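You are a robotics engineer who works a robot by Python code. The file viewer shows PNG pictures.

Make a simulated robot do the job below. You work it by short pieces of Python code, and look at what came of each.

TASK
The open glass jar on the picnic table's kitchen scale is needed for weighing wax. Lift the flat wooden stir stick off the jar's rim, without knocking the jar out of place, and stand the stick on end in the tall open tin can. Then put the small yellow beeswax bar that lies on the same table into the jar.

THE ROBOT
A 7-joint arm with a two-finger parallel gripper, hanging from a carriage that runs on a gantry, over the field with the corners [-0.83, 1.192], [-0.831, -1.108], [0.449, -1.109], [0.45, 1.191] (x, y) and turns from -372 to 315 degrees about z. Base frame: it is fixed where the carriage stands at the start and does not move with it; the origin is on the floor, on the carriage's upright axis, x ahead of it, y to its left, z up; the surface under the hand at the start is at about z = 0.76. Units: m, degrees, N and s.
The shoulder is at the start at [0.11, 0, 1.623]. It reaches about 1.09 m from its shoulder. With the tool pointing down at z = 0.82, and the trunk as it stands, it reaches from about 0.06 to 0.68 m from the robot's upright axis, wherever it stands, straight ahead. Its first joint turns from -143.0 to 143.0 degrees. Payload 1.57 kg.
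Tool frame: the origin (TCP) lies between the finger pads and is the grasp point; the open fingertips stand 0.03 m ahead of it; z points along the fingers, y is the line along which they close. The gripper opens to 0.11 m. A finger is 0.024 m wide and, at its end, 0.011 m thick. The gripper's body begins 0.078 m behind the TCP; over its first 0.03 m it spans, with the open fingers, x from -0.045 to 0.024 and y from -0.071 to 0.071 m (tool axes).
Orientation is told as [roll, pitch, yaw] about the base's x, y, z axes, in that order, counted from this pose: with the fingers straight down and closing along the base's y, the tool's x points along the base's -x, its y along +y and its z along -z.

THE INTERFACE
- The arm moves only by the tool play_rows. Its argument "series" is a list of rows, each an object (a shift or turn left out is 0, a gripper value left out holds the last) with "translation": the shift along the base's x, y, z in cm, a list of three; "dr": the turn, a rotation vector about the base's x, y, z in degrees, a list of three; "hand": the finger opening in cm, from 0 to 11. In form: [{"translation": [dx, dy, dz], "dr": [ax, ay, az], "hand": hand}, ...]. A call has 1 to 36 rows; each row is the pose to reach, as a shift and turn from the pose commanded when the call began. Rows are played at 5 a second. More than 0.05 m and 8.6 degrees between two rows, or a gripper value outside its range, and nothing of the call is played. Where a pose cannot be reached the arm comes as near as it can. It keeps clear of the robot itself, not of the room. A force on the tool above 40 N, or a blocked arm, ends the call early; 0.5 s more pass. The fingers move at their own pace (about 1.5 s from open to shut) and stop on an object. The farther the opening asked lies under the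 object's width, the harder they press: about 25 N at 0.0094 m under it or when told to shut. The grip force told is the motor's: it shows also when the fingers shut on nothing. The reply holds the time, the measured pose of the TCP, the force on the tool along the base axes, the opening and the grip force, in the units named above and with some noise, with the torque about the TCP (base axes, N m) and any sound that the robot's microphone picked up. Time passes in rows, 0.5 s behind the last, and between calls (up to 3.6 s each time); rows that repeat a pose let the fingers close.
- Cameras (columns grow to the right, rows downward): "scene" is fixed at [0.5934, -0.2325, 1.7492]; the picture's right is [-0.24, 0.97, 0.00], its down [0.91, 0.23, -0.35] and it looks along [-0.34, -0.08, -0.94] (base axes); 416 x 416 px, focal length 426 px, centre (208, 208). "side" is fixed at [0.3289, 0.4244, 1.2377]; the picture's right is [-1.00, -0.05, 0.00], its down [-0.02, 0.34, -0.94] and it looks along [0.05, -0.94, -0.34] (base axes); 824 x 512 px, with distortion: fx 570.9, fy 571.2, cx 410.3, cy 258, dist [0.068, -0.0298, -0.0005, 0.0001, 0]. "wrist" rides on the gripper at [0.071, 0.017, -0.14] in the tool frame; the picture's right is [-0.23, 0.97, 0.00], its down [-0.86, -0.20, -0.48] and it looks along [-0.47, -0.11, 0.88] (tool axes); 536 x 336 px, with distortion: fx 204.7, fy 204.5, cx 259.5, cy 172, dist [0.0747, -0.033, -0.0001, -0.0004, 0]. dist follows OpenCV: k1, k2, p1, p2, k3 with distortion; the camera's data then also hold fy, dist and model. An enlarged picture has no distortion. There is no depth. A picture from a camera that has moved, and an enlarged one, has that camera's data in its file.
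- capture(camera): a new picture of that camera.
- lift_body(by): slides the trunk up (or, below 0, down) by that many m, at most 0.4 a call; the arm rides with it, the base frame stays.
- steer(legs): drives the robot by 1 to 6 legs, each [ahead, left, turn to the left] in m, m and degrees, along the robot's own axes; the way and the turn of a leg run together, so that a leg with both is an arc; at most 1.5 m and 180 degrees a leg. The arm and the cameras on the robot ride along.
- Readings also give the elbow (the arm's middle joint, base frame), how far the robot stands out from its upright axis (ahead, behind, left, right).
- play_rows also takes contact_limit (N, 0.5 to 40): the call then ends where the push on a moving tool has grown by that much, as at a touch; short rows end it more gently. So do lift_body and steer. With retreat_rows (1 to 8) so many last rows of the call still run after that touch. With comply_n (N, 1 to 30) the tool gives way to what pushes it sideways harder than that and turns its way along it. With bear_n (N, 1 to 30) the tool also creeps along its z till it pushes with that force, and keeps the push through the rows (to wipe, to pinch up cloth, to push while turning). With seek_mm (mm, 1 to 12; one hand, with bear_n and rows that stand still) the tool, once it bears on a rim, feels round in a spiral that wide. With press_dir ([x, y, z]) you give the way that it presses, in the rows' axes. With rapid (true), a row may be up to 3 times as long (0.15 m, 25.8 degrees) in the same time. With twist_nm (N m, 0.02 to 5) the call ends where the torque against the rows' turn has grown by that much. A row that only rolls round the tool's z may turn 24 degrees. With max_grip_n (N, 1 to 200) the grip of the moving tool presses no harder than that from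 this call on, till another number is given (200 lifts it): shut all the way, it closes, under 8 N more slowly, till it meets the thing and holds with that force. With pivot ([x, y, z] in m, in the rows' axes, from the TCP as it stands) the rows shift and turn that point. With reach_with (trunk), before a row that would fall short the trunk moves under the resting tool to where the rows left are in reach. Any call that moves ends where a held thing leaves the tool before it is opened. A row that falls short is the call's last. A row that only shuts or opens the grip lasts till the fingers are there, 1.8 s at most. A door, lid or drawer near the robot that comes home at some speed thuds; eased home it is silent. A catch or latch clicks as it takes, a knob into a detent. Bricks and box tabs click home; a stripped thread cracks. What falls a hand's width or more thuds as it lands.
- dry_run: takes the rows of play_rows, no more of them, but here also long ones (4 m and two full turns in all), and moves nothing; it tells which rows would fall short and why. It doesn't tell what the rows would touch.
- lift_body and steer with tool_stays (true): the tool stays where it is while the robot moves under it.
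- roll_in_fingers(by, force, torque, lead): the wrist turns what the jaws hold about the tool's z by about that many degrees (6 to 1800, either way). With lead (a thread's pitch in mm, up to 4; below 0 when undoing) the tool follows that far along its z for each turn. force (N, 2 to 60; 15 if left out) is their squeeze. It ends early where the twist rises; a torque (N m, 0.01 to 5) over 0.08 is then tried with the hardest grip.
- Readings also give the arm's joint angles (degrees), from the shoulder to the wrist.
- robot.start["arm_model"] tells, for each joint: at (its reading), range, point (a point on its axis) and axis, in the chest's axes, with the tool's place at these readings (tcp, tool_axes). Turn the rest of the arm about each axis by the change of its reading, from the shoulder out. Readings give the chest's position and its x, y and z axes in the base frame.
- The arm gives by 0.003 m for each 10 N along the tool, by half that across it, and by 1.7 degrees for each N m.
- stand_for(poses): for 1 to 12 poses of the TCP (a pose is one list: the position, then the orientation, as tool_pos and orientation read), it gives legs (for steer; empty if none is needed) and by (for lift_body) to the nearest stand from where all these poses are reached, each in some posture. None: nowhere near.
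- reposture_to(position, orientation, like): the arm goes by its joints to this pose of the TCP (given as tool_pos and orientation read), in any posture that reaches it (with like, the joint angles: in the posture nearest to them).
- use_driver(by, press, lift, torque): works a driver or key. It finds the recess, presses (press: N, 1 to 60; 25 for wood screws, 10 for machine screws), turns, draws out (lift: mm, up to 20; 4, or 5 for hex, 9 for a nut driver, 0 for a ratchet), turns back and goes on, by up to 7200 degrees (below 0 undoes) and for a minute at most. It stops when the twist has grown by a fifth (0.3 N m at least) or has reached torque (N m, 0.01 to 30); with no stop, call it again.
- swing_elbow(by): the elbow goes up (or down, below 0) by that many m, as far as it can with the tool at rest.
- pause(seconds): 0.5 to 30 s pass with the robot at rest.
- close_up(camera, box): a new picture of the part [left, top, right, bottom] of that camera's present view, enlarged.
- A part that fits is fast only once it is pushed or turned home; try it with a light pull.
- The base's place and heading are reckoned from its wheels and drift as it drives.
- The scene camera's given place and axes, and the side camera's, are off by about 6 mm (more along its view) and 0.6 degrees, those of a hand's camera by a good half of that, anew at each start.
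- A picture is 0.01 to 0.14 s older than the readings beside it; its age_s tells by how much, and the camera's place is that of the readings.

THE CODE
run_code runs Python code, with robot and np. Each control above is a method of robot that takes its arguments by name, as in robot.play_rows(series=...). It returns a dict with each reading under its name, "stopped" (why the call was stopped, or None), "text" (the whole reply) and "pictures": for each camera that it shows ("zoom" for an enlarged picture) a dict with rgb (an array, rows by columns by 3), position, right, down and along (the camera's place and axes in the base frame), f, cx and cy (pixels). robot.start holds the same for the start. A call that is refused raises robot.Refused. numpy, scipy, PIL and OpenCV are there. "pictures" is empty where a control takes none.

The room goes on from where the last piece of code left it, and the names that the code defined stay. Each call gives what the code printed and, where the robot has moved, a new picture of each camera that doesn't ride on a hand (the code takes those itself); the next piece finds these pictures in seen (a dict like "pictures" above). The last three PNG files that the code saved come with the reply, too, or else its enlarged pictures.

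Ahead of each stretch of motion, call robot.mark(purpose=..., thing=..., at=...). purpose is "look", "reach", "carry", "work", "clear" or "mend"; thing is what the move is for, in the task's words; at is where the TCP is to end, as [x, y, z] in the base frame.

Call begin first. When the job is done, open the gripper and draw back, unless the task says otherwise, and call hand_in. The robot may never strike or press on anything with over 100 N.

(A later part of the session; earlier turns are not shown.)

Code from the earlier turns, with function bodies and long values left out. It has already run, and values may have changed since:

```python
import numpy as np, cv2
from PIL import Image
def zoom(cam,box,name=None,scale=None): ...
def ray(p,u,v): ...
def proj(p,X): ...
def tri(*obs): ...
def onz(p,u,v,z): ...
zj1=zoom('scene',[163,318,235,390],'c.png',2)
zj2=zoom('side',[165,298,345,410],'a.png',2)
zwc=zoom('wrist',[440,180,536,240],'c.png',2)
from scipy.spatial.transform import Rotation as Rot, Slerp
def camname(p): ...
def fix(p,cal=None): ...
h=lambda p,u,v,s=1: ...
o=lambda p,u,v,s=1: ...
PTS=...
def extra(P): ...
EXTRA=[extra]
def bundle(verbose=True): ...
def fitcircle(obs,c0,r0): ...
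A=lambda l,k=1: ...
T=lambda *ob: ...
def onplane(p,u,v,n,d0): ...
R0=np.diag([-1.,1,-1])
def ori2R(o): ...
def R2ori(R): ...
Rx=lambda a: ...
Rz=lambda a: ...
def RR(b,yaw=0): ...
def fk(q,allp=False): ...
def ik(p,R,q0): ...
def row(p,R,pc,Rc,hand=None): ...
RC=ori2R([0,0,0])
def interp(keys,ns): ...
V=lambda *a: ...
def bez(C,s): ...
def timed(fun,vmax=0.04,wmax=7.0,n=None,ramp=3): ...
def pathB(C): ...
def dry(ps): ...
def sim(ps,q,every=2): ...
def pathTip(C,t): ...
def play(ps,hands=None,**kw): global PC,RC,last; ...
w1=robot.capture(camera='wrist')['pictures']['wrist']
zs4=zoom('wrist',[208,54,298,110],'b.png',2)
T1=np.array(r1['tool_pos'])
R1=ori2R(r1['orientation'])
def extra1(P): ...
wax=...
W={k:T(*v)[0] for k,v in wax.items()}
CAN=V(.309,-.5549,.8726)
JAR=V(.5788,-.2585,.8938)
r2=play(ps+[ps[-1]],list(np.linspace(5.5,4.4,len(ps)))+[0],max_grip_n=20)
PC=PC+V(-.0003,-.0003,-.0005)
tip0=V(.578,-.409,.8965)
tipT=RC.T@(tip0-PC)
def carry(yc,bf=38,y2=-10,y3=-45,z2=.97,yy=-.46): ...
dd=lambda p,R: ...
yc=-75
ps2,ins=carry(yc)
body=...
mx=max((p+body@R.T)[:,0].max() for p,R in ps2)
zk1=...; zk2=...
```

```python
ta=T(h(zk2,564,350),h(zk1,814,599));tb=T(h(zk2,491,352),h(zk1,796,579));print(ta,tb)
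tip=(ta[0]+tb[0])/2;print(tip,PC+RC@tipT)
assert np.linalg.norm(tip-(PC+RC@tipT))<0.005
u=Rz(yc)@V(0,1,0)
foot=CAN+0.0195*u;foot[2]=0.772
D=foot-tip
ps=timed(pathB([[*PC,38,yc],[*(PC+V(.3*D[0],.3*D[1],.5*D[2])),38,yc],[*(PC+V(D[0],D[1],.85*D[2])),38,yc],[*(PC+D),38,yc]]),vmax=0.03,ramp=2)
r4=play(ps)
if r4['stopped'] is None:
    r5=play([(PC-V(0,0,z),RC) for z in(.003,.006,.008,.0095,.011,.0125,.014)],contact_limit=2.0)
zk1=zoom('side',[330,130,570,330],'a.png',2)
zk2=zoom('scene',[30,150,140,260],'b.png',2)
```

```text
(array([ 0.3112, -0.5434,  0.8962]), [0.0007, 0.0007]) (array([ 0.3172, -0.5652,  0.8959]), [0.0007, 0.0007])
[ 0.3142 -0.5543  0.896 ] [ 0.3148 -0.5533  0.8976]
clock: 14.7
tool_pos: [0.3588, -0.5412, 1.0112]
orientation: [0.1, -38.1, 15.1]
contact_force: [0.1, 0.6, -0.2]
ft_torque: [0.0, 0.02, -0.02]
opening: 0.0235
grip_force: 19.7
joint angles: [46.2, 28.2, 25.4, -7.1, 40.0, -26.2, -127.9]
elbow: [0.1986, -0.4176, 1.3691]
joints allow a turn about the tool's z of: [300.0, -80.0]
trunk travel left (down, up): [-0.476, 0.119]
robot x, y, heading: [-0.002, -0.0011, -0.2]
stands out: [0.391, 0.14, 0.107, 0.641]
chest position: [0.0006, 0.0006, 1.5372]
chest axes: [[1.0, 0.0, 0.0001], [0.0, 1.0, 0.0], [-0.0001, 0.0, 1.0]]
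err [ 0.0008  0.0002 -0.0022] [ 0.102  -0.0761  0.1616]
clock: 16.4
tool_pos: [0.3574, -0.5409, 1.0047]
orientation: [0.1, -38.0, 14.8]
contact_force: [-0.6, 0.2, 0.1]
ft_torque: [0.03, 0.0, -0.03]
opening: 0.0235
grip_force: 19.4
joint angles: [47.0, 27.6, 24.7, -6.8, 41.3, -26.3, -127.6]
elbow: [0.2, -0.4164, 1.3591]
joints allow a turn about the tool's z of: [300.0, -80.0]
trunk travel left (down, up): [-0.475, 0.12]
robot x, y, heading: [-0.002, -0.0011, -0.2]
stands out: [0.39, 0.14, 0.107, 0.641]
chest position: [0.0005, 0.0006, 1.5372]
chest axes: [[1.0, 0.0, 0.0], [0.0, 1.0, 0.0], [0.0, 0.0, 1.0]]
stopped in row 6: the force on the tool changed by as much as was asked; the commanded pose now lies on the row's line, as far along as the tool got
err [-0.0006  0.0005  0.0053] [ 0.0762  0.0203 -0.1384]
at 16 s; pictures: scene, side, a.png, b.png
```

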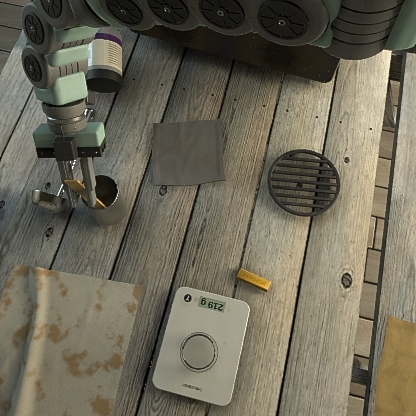

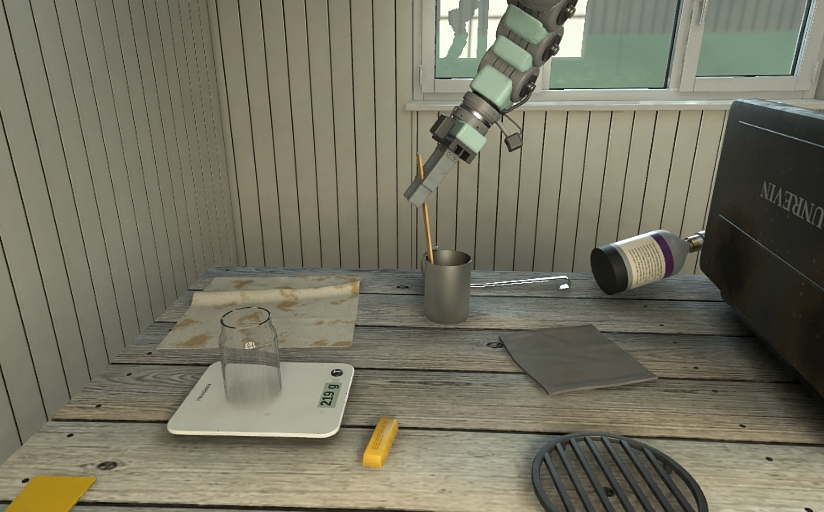

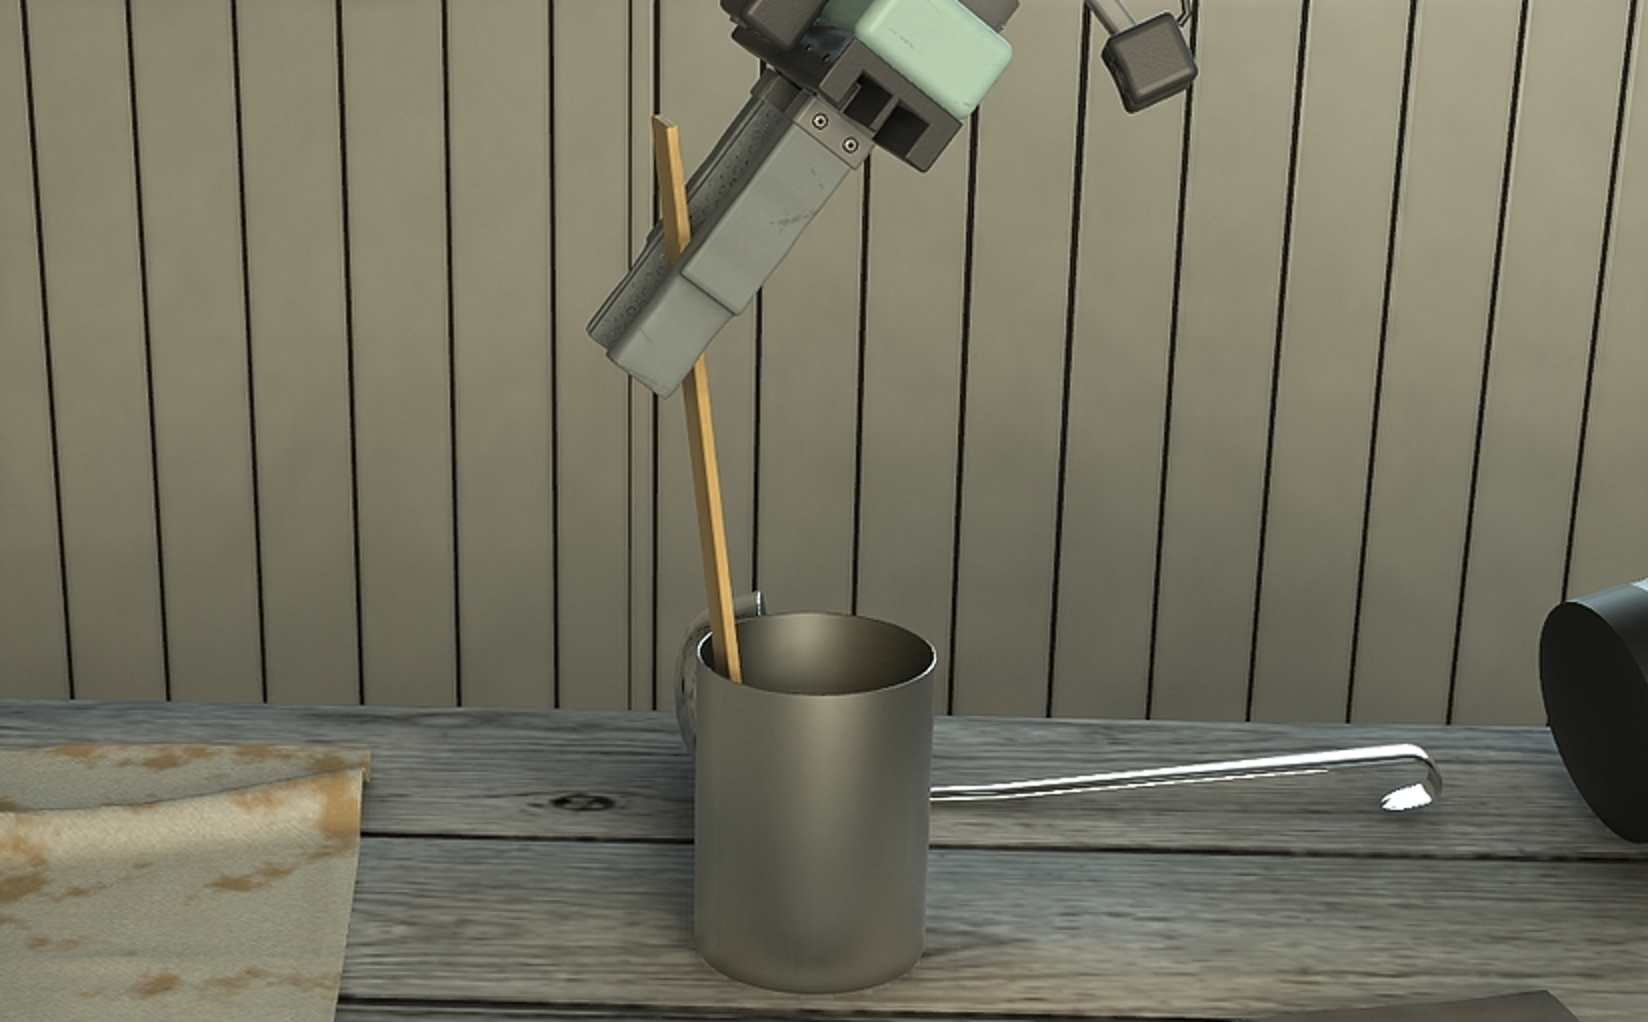

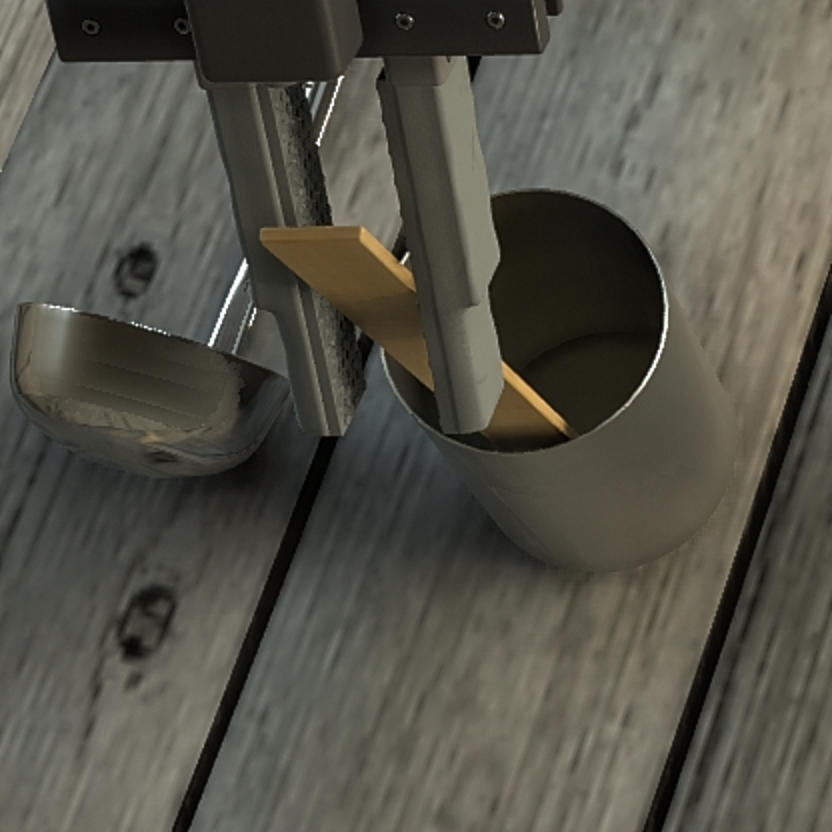

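```python
from scipy.optimize import minimize
RC=RR(38,yc)
WC=np.mean([W[k] for k in W],0);ax=(W['tNm']+W['tNp']+W['bNm']+W['bNp']-W['tFm']-W['tFp']-W['bFm']-W['bFp'])/4
print(WC,np.linalg.norm(ax));ax[2]=0;ax/=np.linalg.norm(ax);yw=-np.degrees(np.arctan2(ax[0],ax[1]));print(yw)
ZT=0.7594;bw=-58;Rw=RR(bw,yw)
L=WC+ax*(0.039-0.017);L[2]=ZT+0.0025
GW=L-Rw@V(-.012,0,.03);preW=GW+V(0,0,.04)+ax*.012;print(GW,preW,dd(GW,Rw))
def handpts(op):
    pts=[[x,s*y,z] for x in(-.012,.012) for s in(-1,1) for y in(op/2,op/2+.015) for z in(.03,0,-.03,-.06)]
    pts+=[[x,y,z] for x in(-.048,0,.024) for y in(-.071,-.035,0,.035,.071) for z in(-.078,-.13)]
    pts+=[[.095,.03,-.155],[.095,0,-.155],[.08,.017,-.135]]+[[.05*np.cos(t),.05*np.sin(t),z] for t in np.arange(8)*np.pi/4 for z in(-.18,-.233)]
    return np.array(pts)
def segd(X,a,b):
    t=np.clip((X-a)@(b-a)/((b-a)@(b-a)),0,1);return np.linalg.norm(X-a-t[...,None]*(b-a),axis=-1)
def cyld(X,c,r):
    a=np.linalg.norm(X[...,:2]-c[:2],axis=-1)-r;b=X[...,2]-c[2]
    return np.hypot(np.maximum(a,0),np.maximum(b,0))+np.minimum(np.maximum(a,b),0)
f0=V(*foot[:2],.763);stop=f0+.3*(np.sin(np.radians(9.5))*u+V(0,0,np.cos(np.radians(9.5))))
def evalB(C,op=.05,N=30):
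    vs=np.array([bez(C,s) for s in np.linspace(0,1,N)])
    Rm=Rot.from_euler('xz',vs[:,3:5],degrees=True).as_matrix()@(Rz(90)@R0)
    X=vs[:,None,:3]+np.einsum('nij,kj->nki',Rm,handpts(op))
    w=vs[:,:3]-.233*Rm[:,:,2];d=np.hypot(np.hypot(w[:,0]-.11,w[:,1])-.085,1.445-w[:,2])
    return vs,Rm,X,w,d
out=PC-0.07*RC[:,2]
scl=V(1,1,1,300,300)
def planC(dmin):
    S=V(*out,38,yc);E=V(*preW,bw,yw)
    mk=lambda x:np.vstack([S,x.reshape(-1,5)*scl,E])
    def cost(x):
        vs,Rm,X,w,d=evalB(mk(x));v=vs/scl
        c=30*(np.diff(v,axis=0)**2).sum()+30*(np.diff(w,axis=0)**2).sum()*.5+300*(np.diff(v,2,axis=0)**2).sum()
        pen=lambda a:(np.maximum(a,0)**2).sum()
        c+=200*(pen(dmin-d)+pen(d-.585))
        c+=400*(pen(.045-segd(X,f0,stop).min(1))+pen(.05-cyld(X,CAN,.042).min(1))+pen(.05-cyld(X,JAR,.037).min(1))+pen((np.interp(np.arange(30),[22,29],[.835,.80]))-X[...,2].min(1)))
        return c
    x0=np.array([(S+(E-S)*s)/scl for s in(.25,.5,.75)]).ravel()
    s=minimize(cost,x0,method='L-BFGS-B');return mk(s.x)
for dm in(.50,.52,.535):
    C3=planC(dm);ps3=timed(pathB(C3));vs,Rm,X,w,d=evalB(C3)
    print(dm,C3,len(ps3),d.min(),segd(X,f0,stop).min(),cyld(X,CAN,.042).min(),cyld(X,JAR,.037).min())
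    print(dry([(out,RC)]+ps3+[(GW,Rw)]))
```

```text
[ 0.3948 -0.1788  0.7675] 0.07520302935983843
-10.545179286953086
[ 0.4024 -0.1384  0.788 ] [ 0.4046 -0.1266  0.828 ] 0.5884717441844914
0.5 [[  0.3158  -0.5521   1.0599  38.     -75.    ]
 [  0.1654  -0.4016   0.9771  20.2817 -54.4413]
 [  0.4912  -0.4565   0.7671  -0.9566 -45.5306]
 [  0.3529  -0.3096   0.9267 -50.5399 -32.4831]
 [  0.4046  -0.1266   0.828  -58.     -10.5452]] 21 0.49815948736346716 0.03906887416596308 0.047489700834627016 0.04940138273129024
every row is in reach
0.52 [[  0.3158  -0.5521   1.0599  38.     -75.    ]
 [  0.1949  -0.552    0.9268 -14.0154 -83.1186]
 [  0.1312  -0.4468   0.8507 -59.4848 -82.0702]
 [  0.3301  -0.286    0.8837 -55.3083 -39.0279]
 [  0.4046  -0.1266   0.828  -58.     -10.5452]] 24 0.5180983022173103 0.03906887416596308 0.04841784000381994 0.0973476157179095
every row is in reach
0.535 [[  0.3158  -0.5521   1.0599  38.     -75.    ]
 [  0.6389  -0.4862   1.0962   8.9741 -63.2196]
 [  0.3724  -0.3783   0.887  -42.8322 -78.9996]
 [  0.3371  -0.2856   0.8955 -57.6985 -48.9441]
 [  0.4046  -0.1266   0.828  -58.     -10.5452]] 23 0.5330969963706954 0.025295433714963497 0.1436122442134518 0.0461297285435472
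every row is in reach
at 16 s; pictures: scene, side
```

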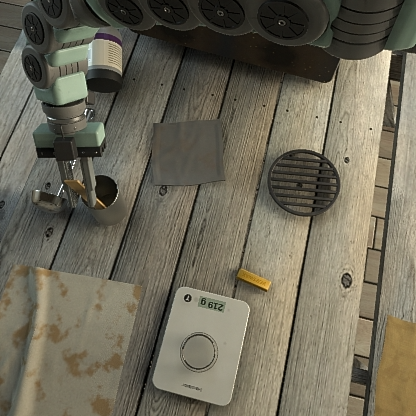

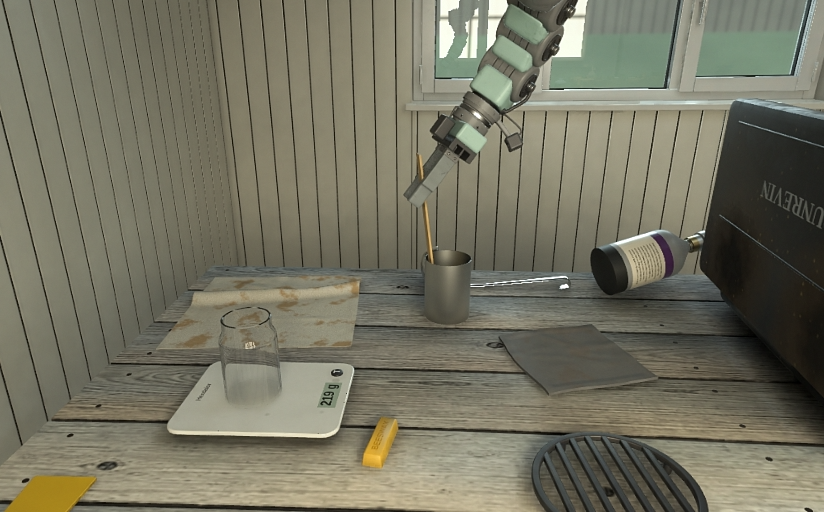

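```python
robot.mark(purpose='clear',thing='flat wooden stir stick',at=out.tolist())
ps=timed(pathB([[*PC,38,yc],[*out,38,yc]]),vmax=0.025,ramp=2)
r6=play([(PC.copy(),RC)]+ps,[4.2]+[5.0]*len(ps))
zk1=zoom('side',[330,130,570,330],'a.png',2)
zk2=zoom('scene',[30,150,140,260],'b.png',2)
```

```text
clock: 18.5
tool_pos: [0.3148, -0.5532, 1.0589]
orientation: [0.1, -37.9, 14.8]
contact_force: [0.1, -0.5, -0.6]
ft_torque: [0.01, 0.0, -0.02]
opening: 0.0506
grip_force: 0.0
joint angles: [43.9, 29.1, 30.0, -5.6, 34.9, -29.4, -127.2]
elbow: [0.1736, -0.4176, 1.396]
joints allow a turn about the tool's z of: [300.0, -80.0]
trunk travel left (down, up): [-0.475, 0.12]
robot x, y, heading: [-0.002, -0.0011, -0.2]
stands out: [0.351, 0.14, 0.107, 0.653]
chest position: [0.0005, 0.0006, 1.5371]
chest axes: [[1.0, 0.0, 0.0], [0.0, 1.0, 0.0], [0.0, 0.0, 1.0]]
err [-0.001  -0.0011 -0.001 ] [ 0.0505  0.1169 -0.1385]
at 18 s; pictures: scene, side, a.png, b.png
```

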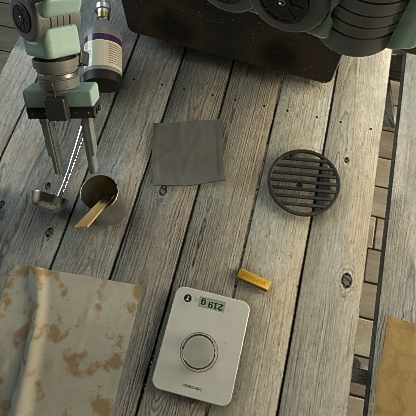

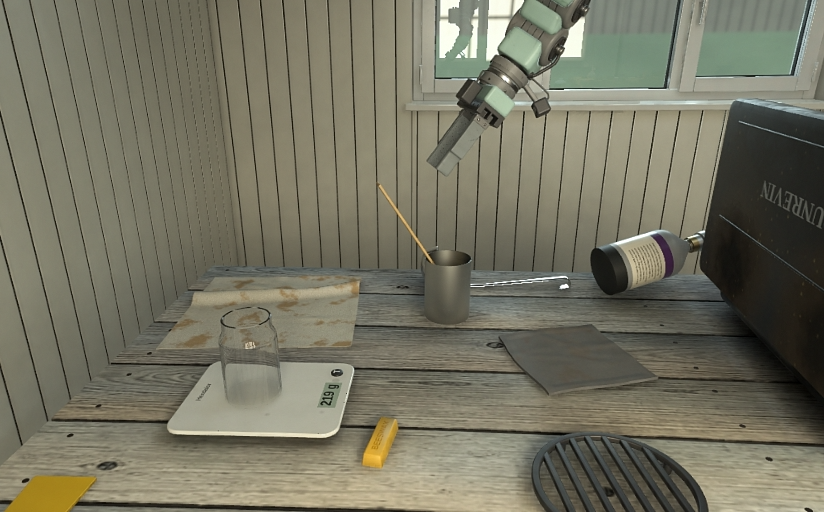

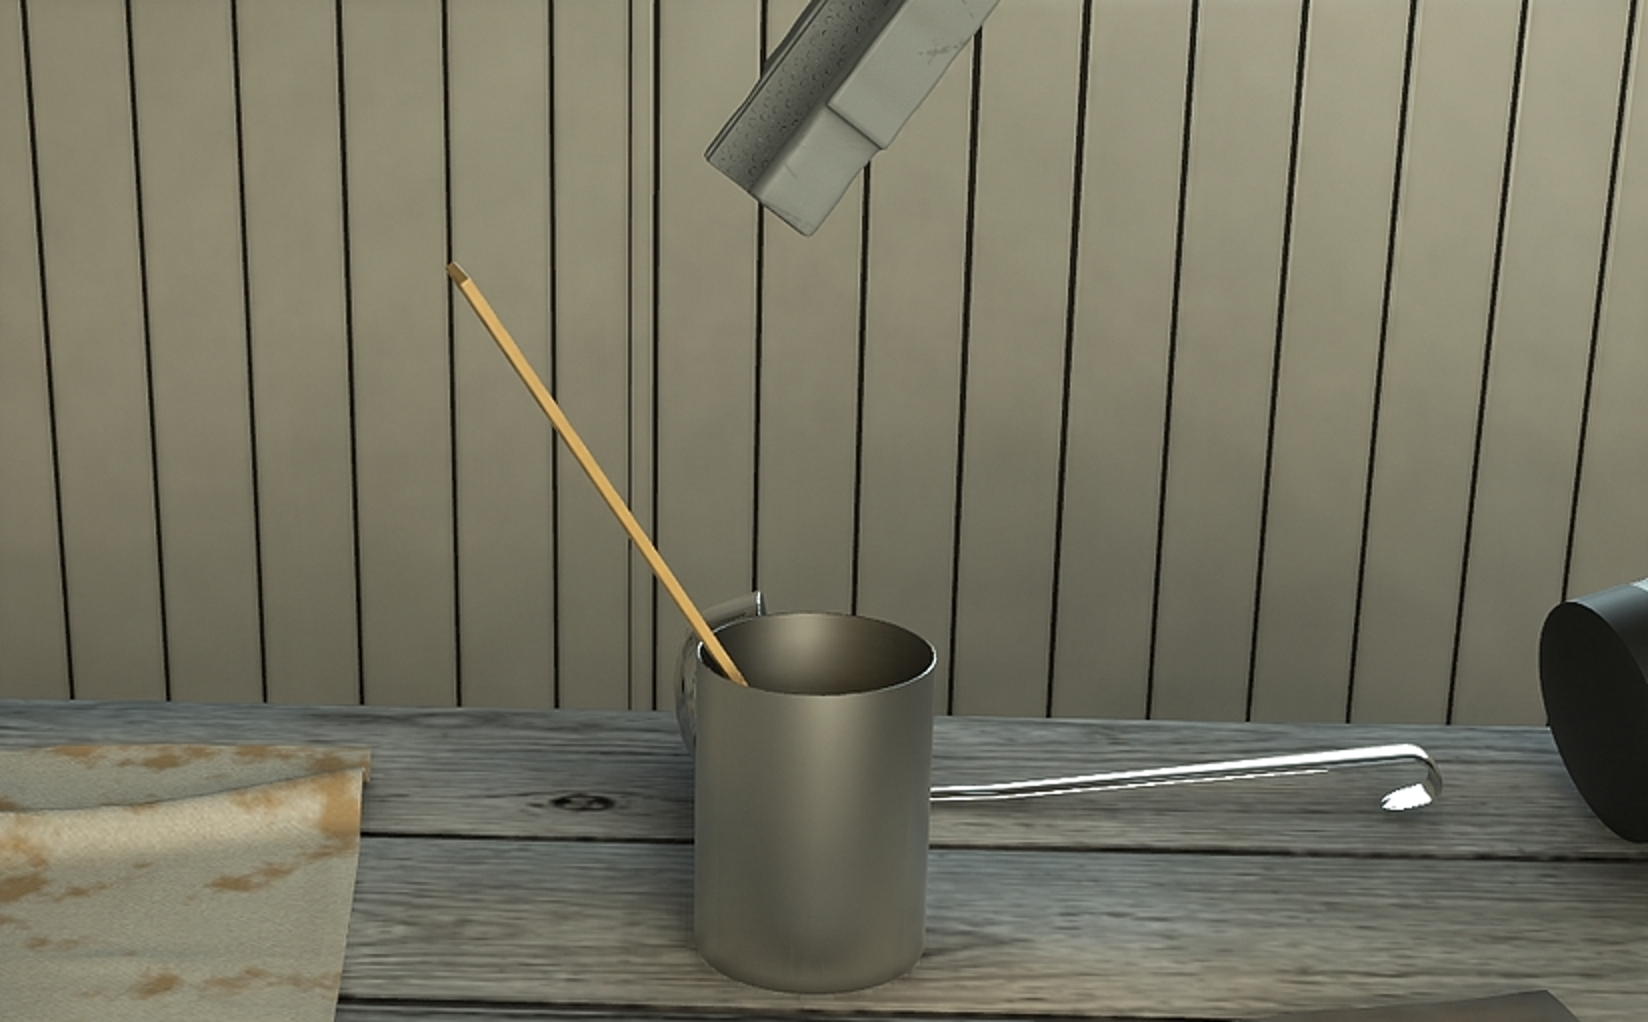

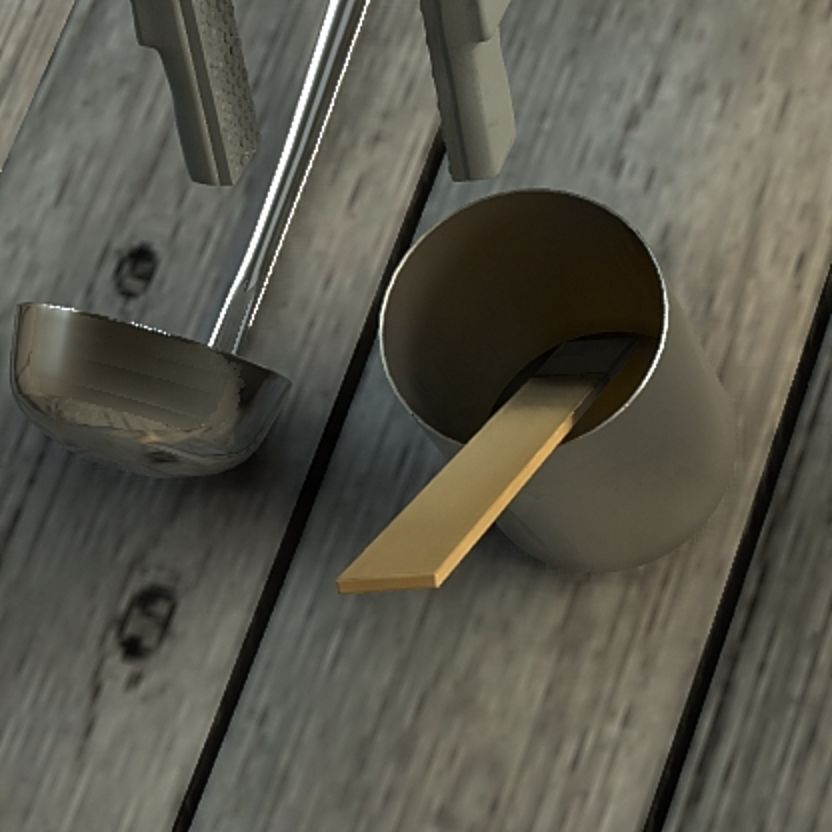

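```python
ta=T(h(zk2,438,581),h(zk1,464,282));tb=T(h(zk2,337,587),h(zk1,450,265));print(ta,tb)
stop=(ta[0]+tb[0])/2
n=(ta[0]-tb[0]);n/=np.linalg.norm(n)
pl=onplane(fix(zk1),738/2,677/2,n,n@ta[0]);e=(pl-ta[0])/np.linalg.norm(pl-ta[0]);f0=stop+.3*e
print('top',stop,'foot',f0,'lean',np.degrees(np.arccos(-e[2])),np.linalg.norm((f0-CAN)[:2]))
PC=PC+V(-.0006,-.0007,-.0007);out=PC.copy()
res={}
for dm in(.49,.50,.51):
    C3=planC(dm);ps3=timed(pathB(C3));vs,Rm,X,w,d=evalB(C3);res[dm]=(C3,ps3)
    print(dm,C3,len(ps3),d.min(),segd(X,f0,stop).min(),cyld(X,CAN,.042).min(),cyld(X,JAR,.037).min(),segd(w,f0,stop).min())
    print(dry(ps3+[(GW,Rw)]))
    sim(ps3,r6['joint angles'],3)
```

```text
(array([ 0.4248, -0.4997,  1.0169]), [0.0001, 0.0001]) (array([ 0.4318, -0.5223,  1.0171]), [0.0001, 0.0001])
top [ 0.4283 -0.511   1.017 ] foot [ 0.2734 -0.5617  0.7651] lean 32.90177264540932 0.036219882171781334
0.49 [[  0.3152  -0.5528   1.0592  38.     -75.    ]
 [  0.2816  -0.4183   0.9579   8.8311 -61.05  ]
 [  0.3774  -0.4346   0.8044 -23.4122 -53.4944]
 [  0.3725  -0.2637   0.9097 -42.5131 -27.1175]
 [  0.4046  -0.1266   0.828  -58.     -10.5452]] 20 0.4888190434732421 0.04415783581083956 0.04993335868937846 0.06143172887725022 0.18327035267512684
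every row is in reach
   3 [ 0.309 -0.515  1.025] [  39.   78.   62.  -25.   36.  -78. -134.] 0.0 d 0.521
   6 [ 0.317 -0.458  0.957] [  22.   71.   67.  -31.   31.  -59. -134.] 0.0 d 0.494
   9 [ 0.338 -0.406  0.904] [   4.   60.   64.  -33.   26.  -44. -121.] 0.0 d 0.489
   12 [ 0.361 -0.342  0.875] [-20.  46.  60. -31.  18. -38. -95.] 0.0 d 0.49
   15 [ 0.381 -0.253  0.863] [-48.  32.  52. -30.  10. -43. -68.] 0.0 d 0.495
   18 [ 0.399 -0.153  0.841] [-69.  26.  39. -19.   1. -59. -44.] 0.0 d 0.533
   20 [ 0.405 -0.127  0.828] [-70.  24.  34. -11.  -2. -67. -38.] 0.0 d 0.554
0.5 [[  0.3152  -0.5528   1.0592  38.     -75.    ]
 [  0.2744  -0.401    0.957   15.5339 -53.709 ]
 [  0.4021  -0.4586   0.7796 -18.5951 -50.0569]
 [  0.3852  -0.2794   0.9223 -46.6241 -28.0982]
 [  0.4046  -0.1266   0.828  -58.     -10.5452]] 21 0.49834596417946153 0.043066365752589146 0.04957878527089376 0.04990213253866669 0.17295124335782483
every row is in reach
   3 [ 0.308 -0.511  1.024] [  40.   77.   60.  -25.   37.  -80. -136.] 0.0 d 0.524
   6 [ 0.319 -0.456  0.953] [  25.   70.   65.  -31.   34.  -62. -139.] 0.0 d 0.502
   9 [ 0.345 -0.414  0.9  ] [   9.   61.   62.  -32.   30.  -46. -129.] 0.0 d 0.498
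   12 [ 0.37  -0.362  0.873] [ -14.   48.   59.  -29.   20.  -40. -103.] 0.0 d 0.499
   15 [ 0.388 -0.285  0.865] [-41.  34.  54. -27.  10. -43. -73.] 0.0 d 0.5
   18 [ 0.399 -0.179  0.851] [-65.  27.  42. -22.   2. -56. -47.] 0.0 d 0.523
   21 [ 0.405 -0.127  0.828] [-69.  24.  34. -11.  -3. -67. -38.] 0.0 d 0.554
0.51 [[  0.3152  -0.5528   1.0592  38.     -75.    ]
 [  0.2794  -0.3712   0.927   26.0981 -49.6805]
 [  0.4083  -0.4809   0.778  -15.1199 -59.1939]
 [  0.3753  -0.2975   0.928  -52.6624 -31.7786]
 [  0.4046  -0.1266   0.828  -58.     -10.5452]] 22 0.5072092774660188 0.04307791121441713 0.04862602571088194 0.04938408963379733 0.16380854885151147
every row is in reach
   3 [ 0.31  -0.51   1.022] [  43.   76.   58.  -25.   40.  -82. -138.] 0.0 d 0.529
   6 [ 0.322 -0.449  0.939] [  28.   67.   62.  -31.   40.  -64. -144.] 0.0 d 0.51
   9 [ 0.347 -0.414  0.89 ] [  12.   60.   60.  -31.   35.  -48. -131.] 0.0 d 0.507
   12 [ 0.369 -0.374  0.869] [  -9.   49.   58.  -26.   21.  -43. -102.] 0.0 d 0.509
   15 [ 0.383 -0.312  0.865] [-33.  36.  54. -23.   9. -46. -74.] 0.0 d 0.509
   18 [ 0.394 -0.216  0.859] [-57.  28.  44. -23.   1. -54. -51.] 0.0 d 0.519
   21 [ 0.403 -0.135  0.833] [-68.  26.  34. -14.  -4. -65. -38.] 0.0 d 0.55
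   22 [ 0.405 -0.127  0.828] [-68.  25.  33. -12.  -5. -67. -37.] 0.0 d 0.554
at 18 s; pictures: scene, side
```

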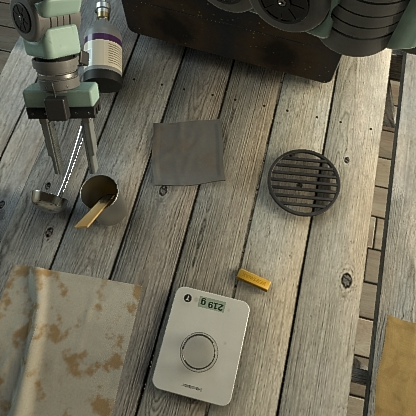

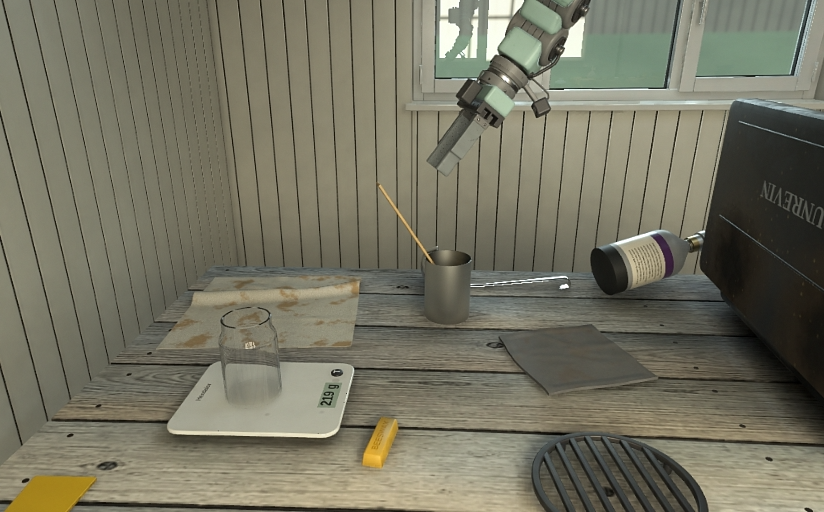

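```python
C3,ps3=res[.50]
robot.mark(purpose='reach',thing='small yellow beeswax bar',at=GW.tolist())
r7=play(ps3,5.0)
zb1=zoom('wrist',[180,85,360,198],'a.png',2)
zb2=zoom('scene',[222,240,312,330],'b.png',2)
zb3=zoom('side',[260,370,480,507],'c.png',2)
```

```text
clock: 23.1
tool_pos: [0.4045, -0.1269, 0.8281]
orientation: [-0.1, 57.9, 79.4]
contact_force: [-0.8, 0.7, 0.2]
ft_torque: [0.0, -0.02, 0.0]
opening: 0.0506
grip_force: 0.1
joint angles: [-66.6, 17.2, 19.6, -11.4, -25.1, -18.3, -31.4]
elbow: [0.3722, 0.1667, 1.1684]
joints allow a turn about the tool's z of: [220.0, -170.0]
trunk travel left (down, up): [-0.475, 0.12]
robot x, y, heading: [-0.002, -0.0011, -0.2]
stands out: [0.505, 0.14, 0.244, 0.164]
chest position: [0.0004, 0.0006, 1.5374]
chest axes: [[1.0, 0.0, -0.0001], [0.0, 1.0, 0.0], [0.0001, 0.0, 1.0]]
err [-0.0001 -0.0003  0.0001] [ 0.0886 -0.0705  0.0299]
at 23 s; pictures: scene, side, a.png, b.png, c.png
```

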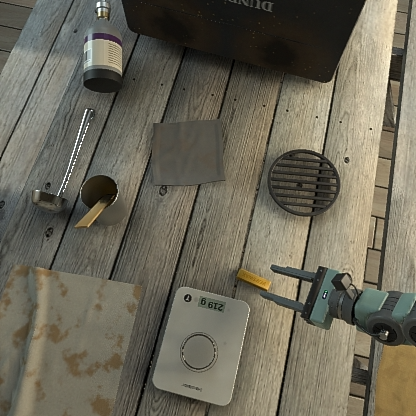

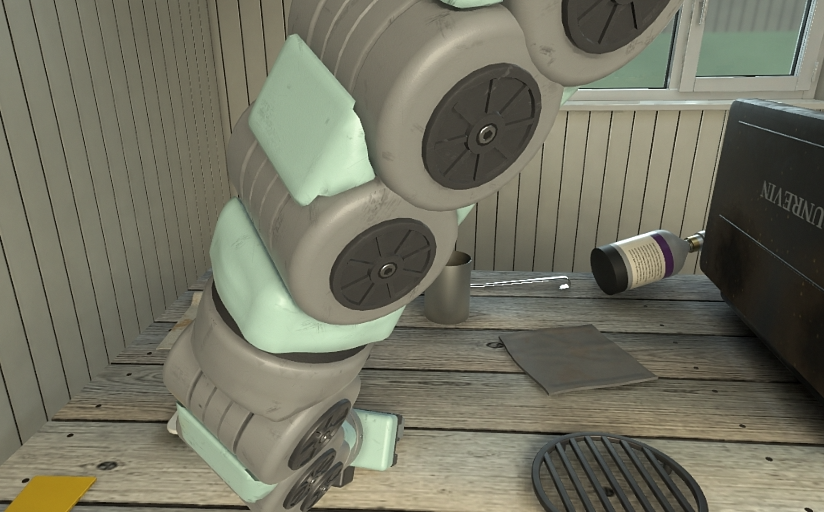

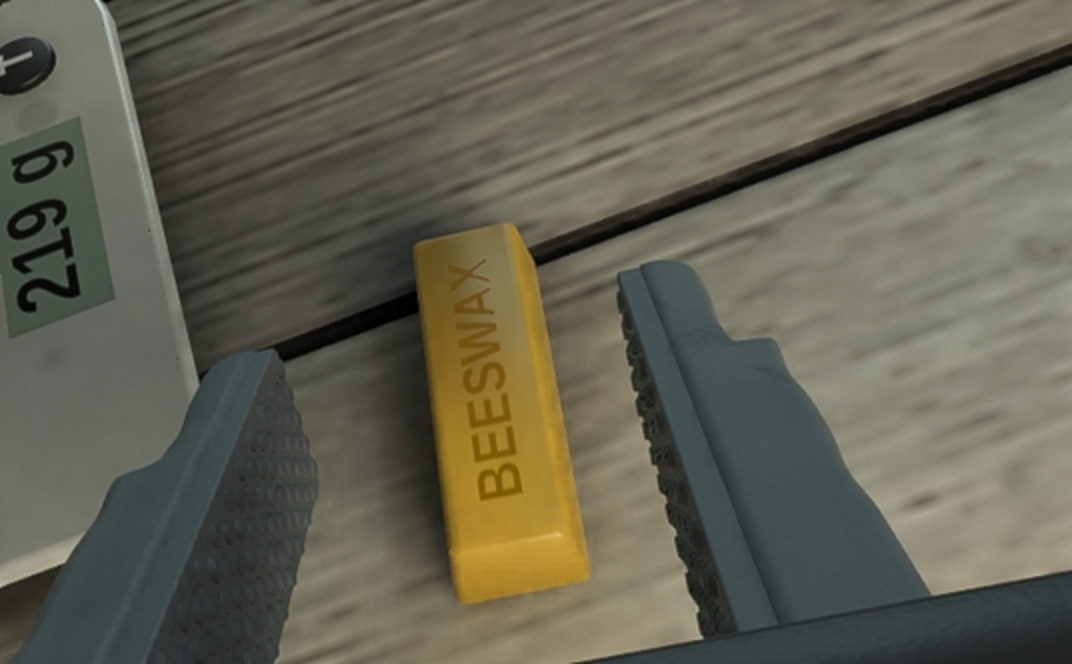

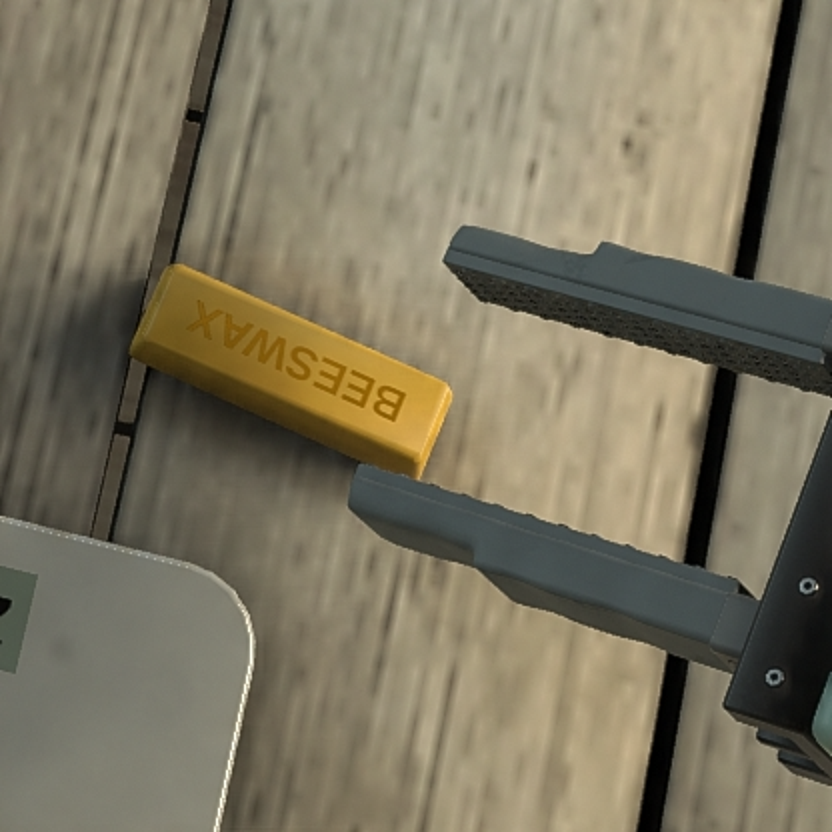

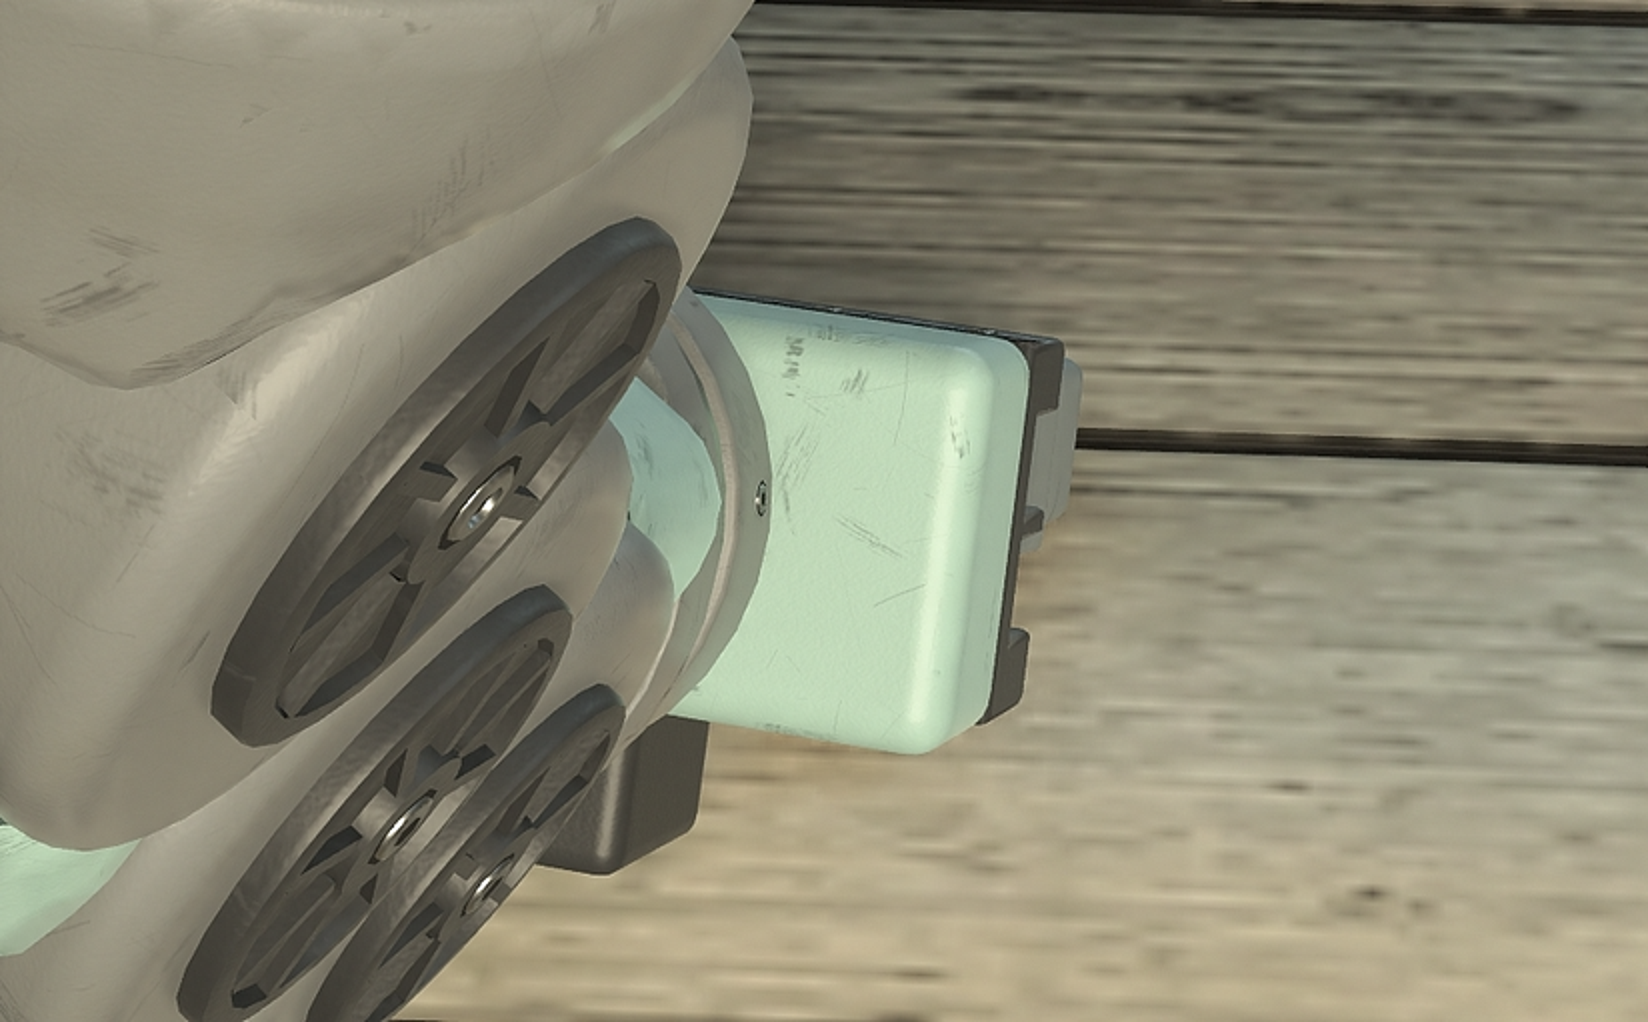

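```python
T7=np.array(r7['tool_pos']);R7=ori2R(r7['orientation'])
PTS['B1'].append(h(zb1,523,494,2));PTS['B2'].append(h(zb1,480,502,2))
PTS['d1'].append(h(zb1,79,116,2));PTS['d3'].append(h(zb1,116,299,2));PTS['d4'].append(h(zb1,10,338,2))
PTS['q3b']=[h(zb2,808,586)];PTS['q4b']=[h(zb2,774,677)];PTS['ring7']=[h(zb3,762,498)]
def extra2(P):
    t1=lambda n:R1.T@(P[n]-T1);t7=lambda n:R7.T@(P[n]-T7)
    return list((t1('ring1')-t7('ring7'))/.0007)+list((t1('q3')-t7('q3b'))/.0007)+list((t1('q4')-t7('q4b'))/.0007)
EXTRA.append(extra2)
P=bundle(False);print({k:P[k] for k in('B1','B2','d1','d4')})
for k,uv in {'tFm':(514,222),'tFp':(415,241),'tNm':(566,533),'tNp':(452,551),'bNm':(592,581),'bNp':(459,605)}.items(): wax[k].append(h(zb1,*uv))
W={k:T(*v)[0] for k,v in wax.items()}
for k,v in wax.items(): print(k,T(*v))
WC=np.mean(list(W.values()),0);print(WC)
for k in('tFm','tFp','tNm','tNp','bNm','bNp'):
    p,a,b,_=wax[k][-1];X=onz(fix(p),a,b,W[k][2]);print(k,R7.T@(X-T7))
jarobs=[(zj1,A([(416,203),(412,581),(590,352),(236,422),(277,270),(555,507)],2)),(zj2,A([(524,205),(945,165),(574,255),(853,240),(872,101),(690,100)],2)),(zs4,A([(250,380),(375,160),(598,100),(806,300),(680,519),(441,575),(745,165)],2))]
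print(fitcircle(jarobs,JAR,.029))
endW=WC-ax*.039;endT=Rw.T@(endW-GW);print(endT)
def carryW(ym,yj=0,bj=9):
    C=[[*endW,bw,yw],[endW[0],endW[1],.87,bw,yw],[.47,-.22,.95,bw,(yw+ym)/2],[.60,-.26,.94,bw+8,ym],[.585,-.27,.925,-15,ym],[JAR[0],JAR[1]-.008,.915,bj,yj]]
    return timed(pathTip(C,endT),vmax=.03,wmax=6)
for ym in(-10,-25,-40):
    ps=carryW(ym);print(ym,len(ps),np.round([dd(*x) for x in ps[::2]],3),dry([(GW,Rw)]+ps+[(ps[-1][0]-V(0,0,.09),ps[-1][1])]))
```

```text
{'B1': array([ 0.3964, -0.1518,  0.7755]), 'B2': array([ 0.404 , -0.1532,  0.7756]), 'd1': array([ 0.4612, -0.2891,  0.7779]), 'd4': array([ 0.4849, -0.2294,  0.778 ])}
tFm (array([ 0.3783, -0.2133,  0.7748]), [0.0003, 0.0002, 0.0001, 0.0003, 0.0004])
tFp (array([ 0.3985, -0.2173,  0.7752]), [0.0011, 0.0007, 0.0004, 0.0, 0.0001])
tNm (array([ 0.3918, -0.1416,  0.7752]), [0.0008, 0.0007, 0.0007, 0.0005, 0.0008])
tNp (array([ 0.412 , -0.1457,  0.7752]), [0.0011, 0.0002, 0.0005, 0.0004, 0.0003])
bFp (array([ 0.4005, -0.2197,  0.759 ]), [0.0003, 0.0003, 0.0001])
bFm (array([ 0.3756, -0.2146,  0.7588]), [0.0001, 0.0001])
bNp (array([ 0.4148, -0.1436,  0.7594]), [0.0002, 0.0002, 0.0001, 0.0004])
bNm (array([ 0.3902, -0.1387,  0.7595]), [0.0006, 0.0003, 0.0004, 0.0005])
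[ 0.3952 -0.1793  0.7671]
tFm [0.0023 0.01   0.1038]
tFp [ 0.0029 -0.0107  0.1043]
tNm [-0.0361  0.0092  0.0419]
tNp [-0.0356 -0.011   0.0427]
bNm [-0.0507  0.0116  0.0482]
bNp [-0.0505 -0.0134  0.0486]
(array([ 0.5786, -0.2592,  0.8934,  0.0291]), np.float64(1.871206882906568))
[ 0.025  -0.0004  0.0793]
-10 21 [0.582 0.553 0.518 0.499 0.489 0.482 0.477 0.478 0.487 0.504 0.515] every row is in reach
-25 22 [0.582 0.554 0.525 0.515 0.516 0.516 0.506 0.495 0.491 0.5   0.512] every row is in reach
-40 23 [0.582 0.554 0.531 0.53  0.541 0.548 0.534 0.513 0.499 0.498 0.508 0.515] every row is in reach
at 23 s; pictures: scene, side
```

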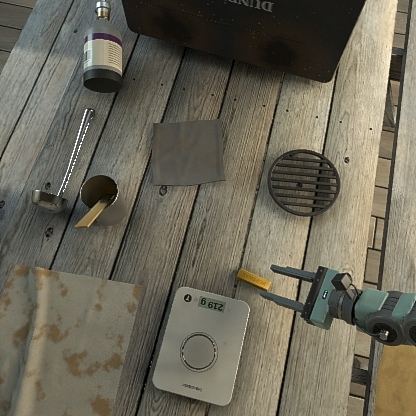

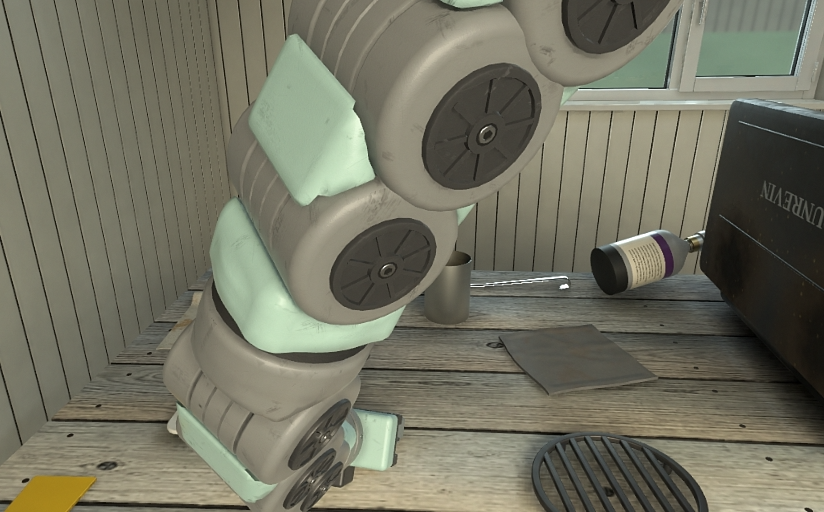

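```python
L=WC+ax*(0.039-0.018);L[2]=0.7592+0.0022
GW=L-Rw@V(-.012,0,.03);print(GW)
ps=timed(pathB([[*PC,bw,yw],[*(GW+V(0,0,.015)),bw,yw],[*GW,bw,yw]]),vmax=0.012,ramp=3)
robot.mark(purpose='reach',thing='small yellow beeswax bar',at=GW.tolist())
r8=play(ps+[ps[-1]],list(np.linspace(5.0,4.0,len(ps)))+[0],max_grip_n=18)
zb1=zoom('wrist',[180,75,360,188],'a.png',2)
zb2=zoom('scene',[222,240,312,330],'b.png',2)
```

```text
[ 0.4025 -0.1399  0.7875]
clock: 26.3
tool_pos: [0.4016, -0.1395, 0.7865]
orientation: [0.3, 58.1, 79.5]
contact_force: [-1.2, 0.3, -1.1]
ft_torque: [0.04, 0.0, 0.0]
opening: 0.0241
grip_force: 15.4
joint angles: [-59.3, 13.7, 15.1, -6.7, -20.7, -20.9, -32.9]
elbow: [0.3578, 0.1338, 1.1254]
joints allow a turn about the tool's z of: [210.0, -160.0]
trunk travel left (down, up): [-0.475, 0.12]
robot x, y, heading: [-0.002, -0.0011, -0.2]
stands out: [0.504, 0.14, 0.206, 0.176]
chest position: [0.0005, 0.0006, 1.5374]
chest axes: [[1.0, 0.0, -0.0001], [0.0, 1.0, 0.0], [0.0001, 0.0, 1.0]]
err [-0.0009  0.0004 -0.001 ] [-0.0693  0.1743 -0.2094]
at 26 s; pictures: scene, side, a.png, b.png
```

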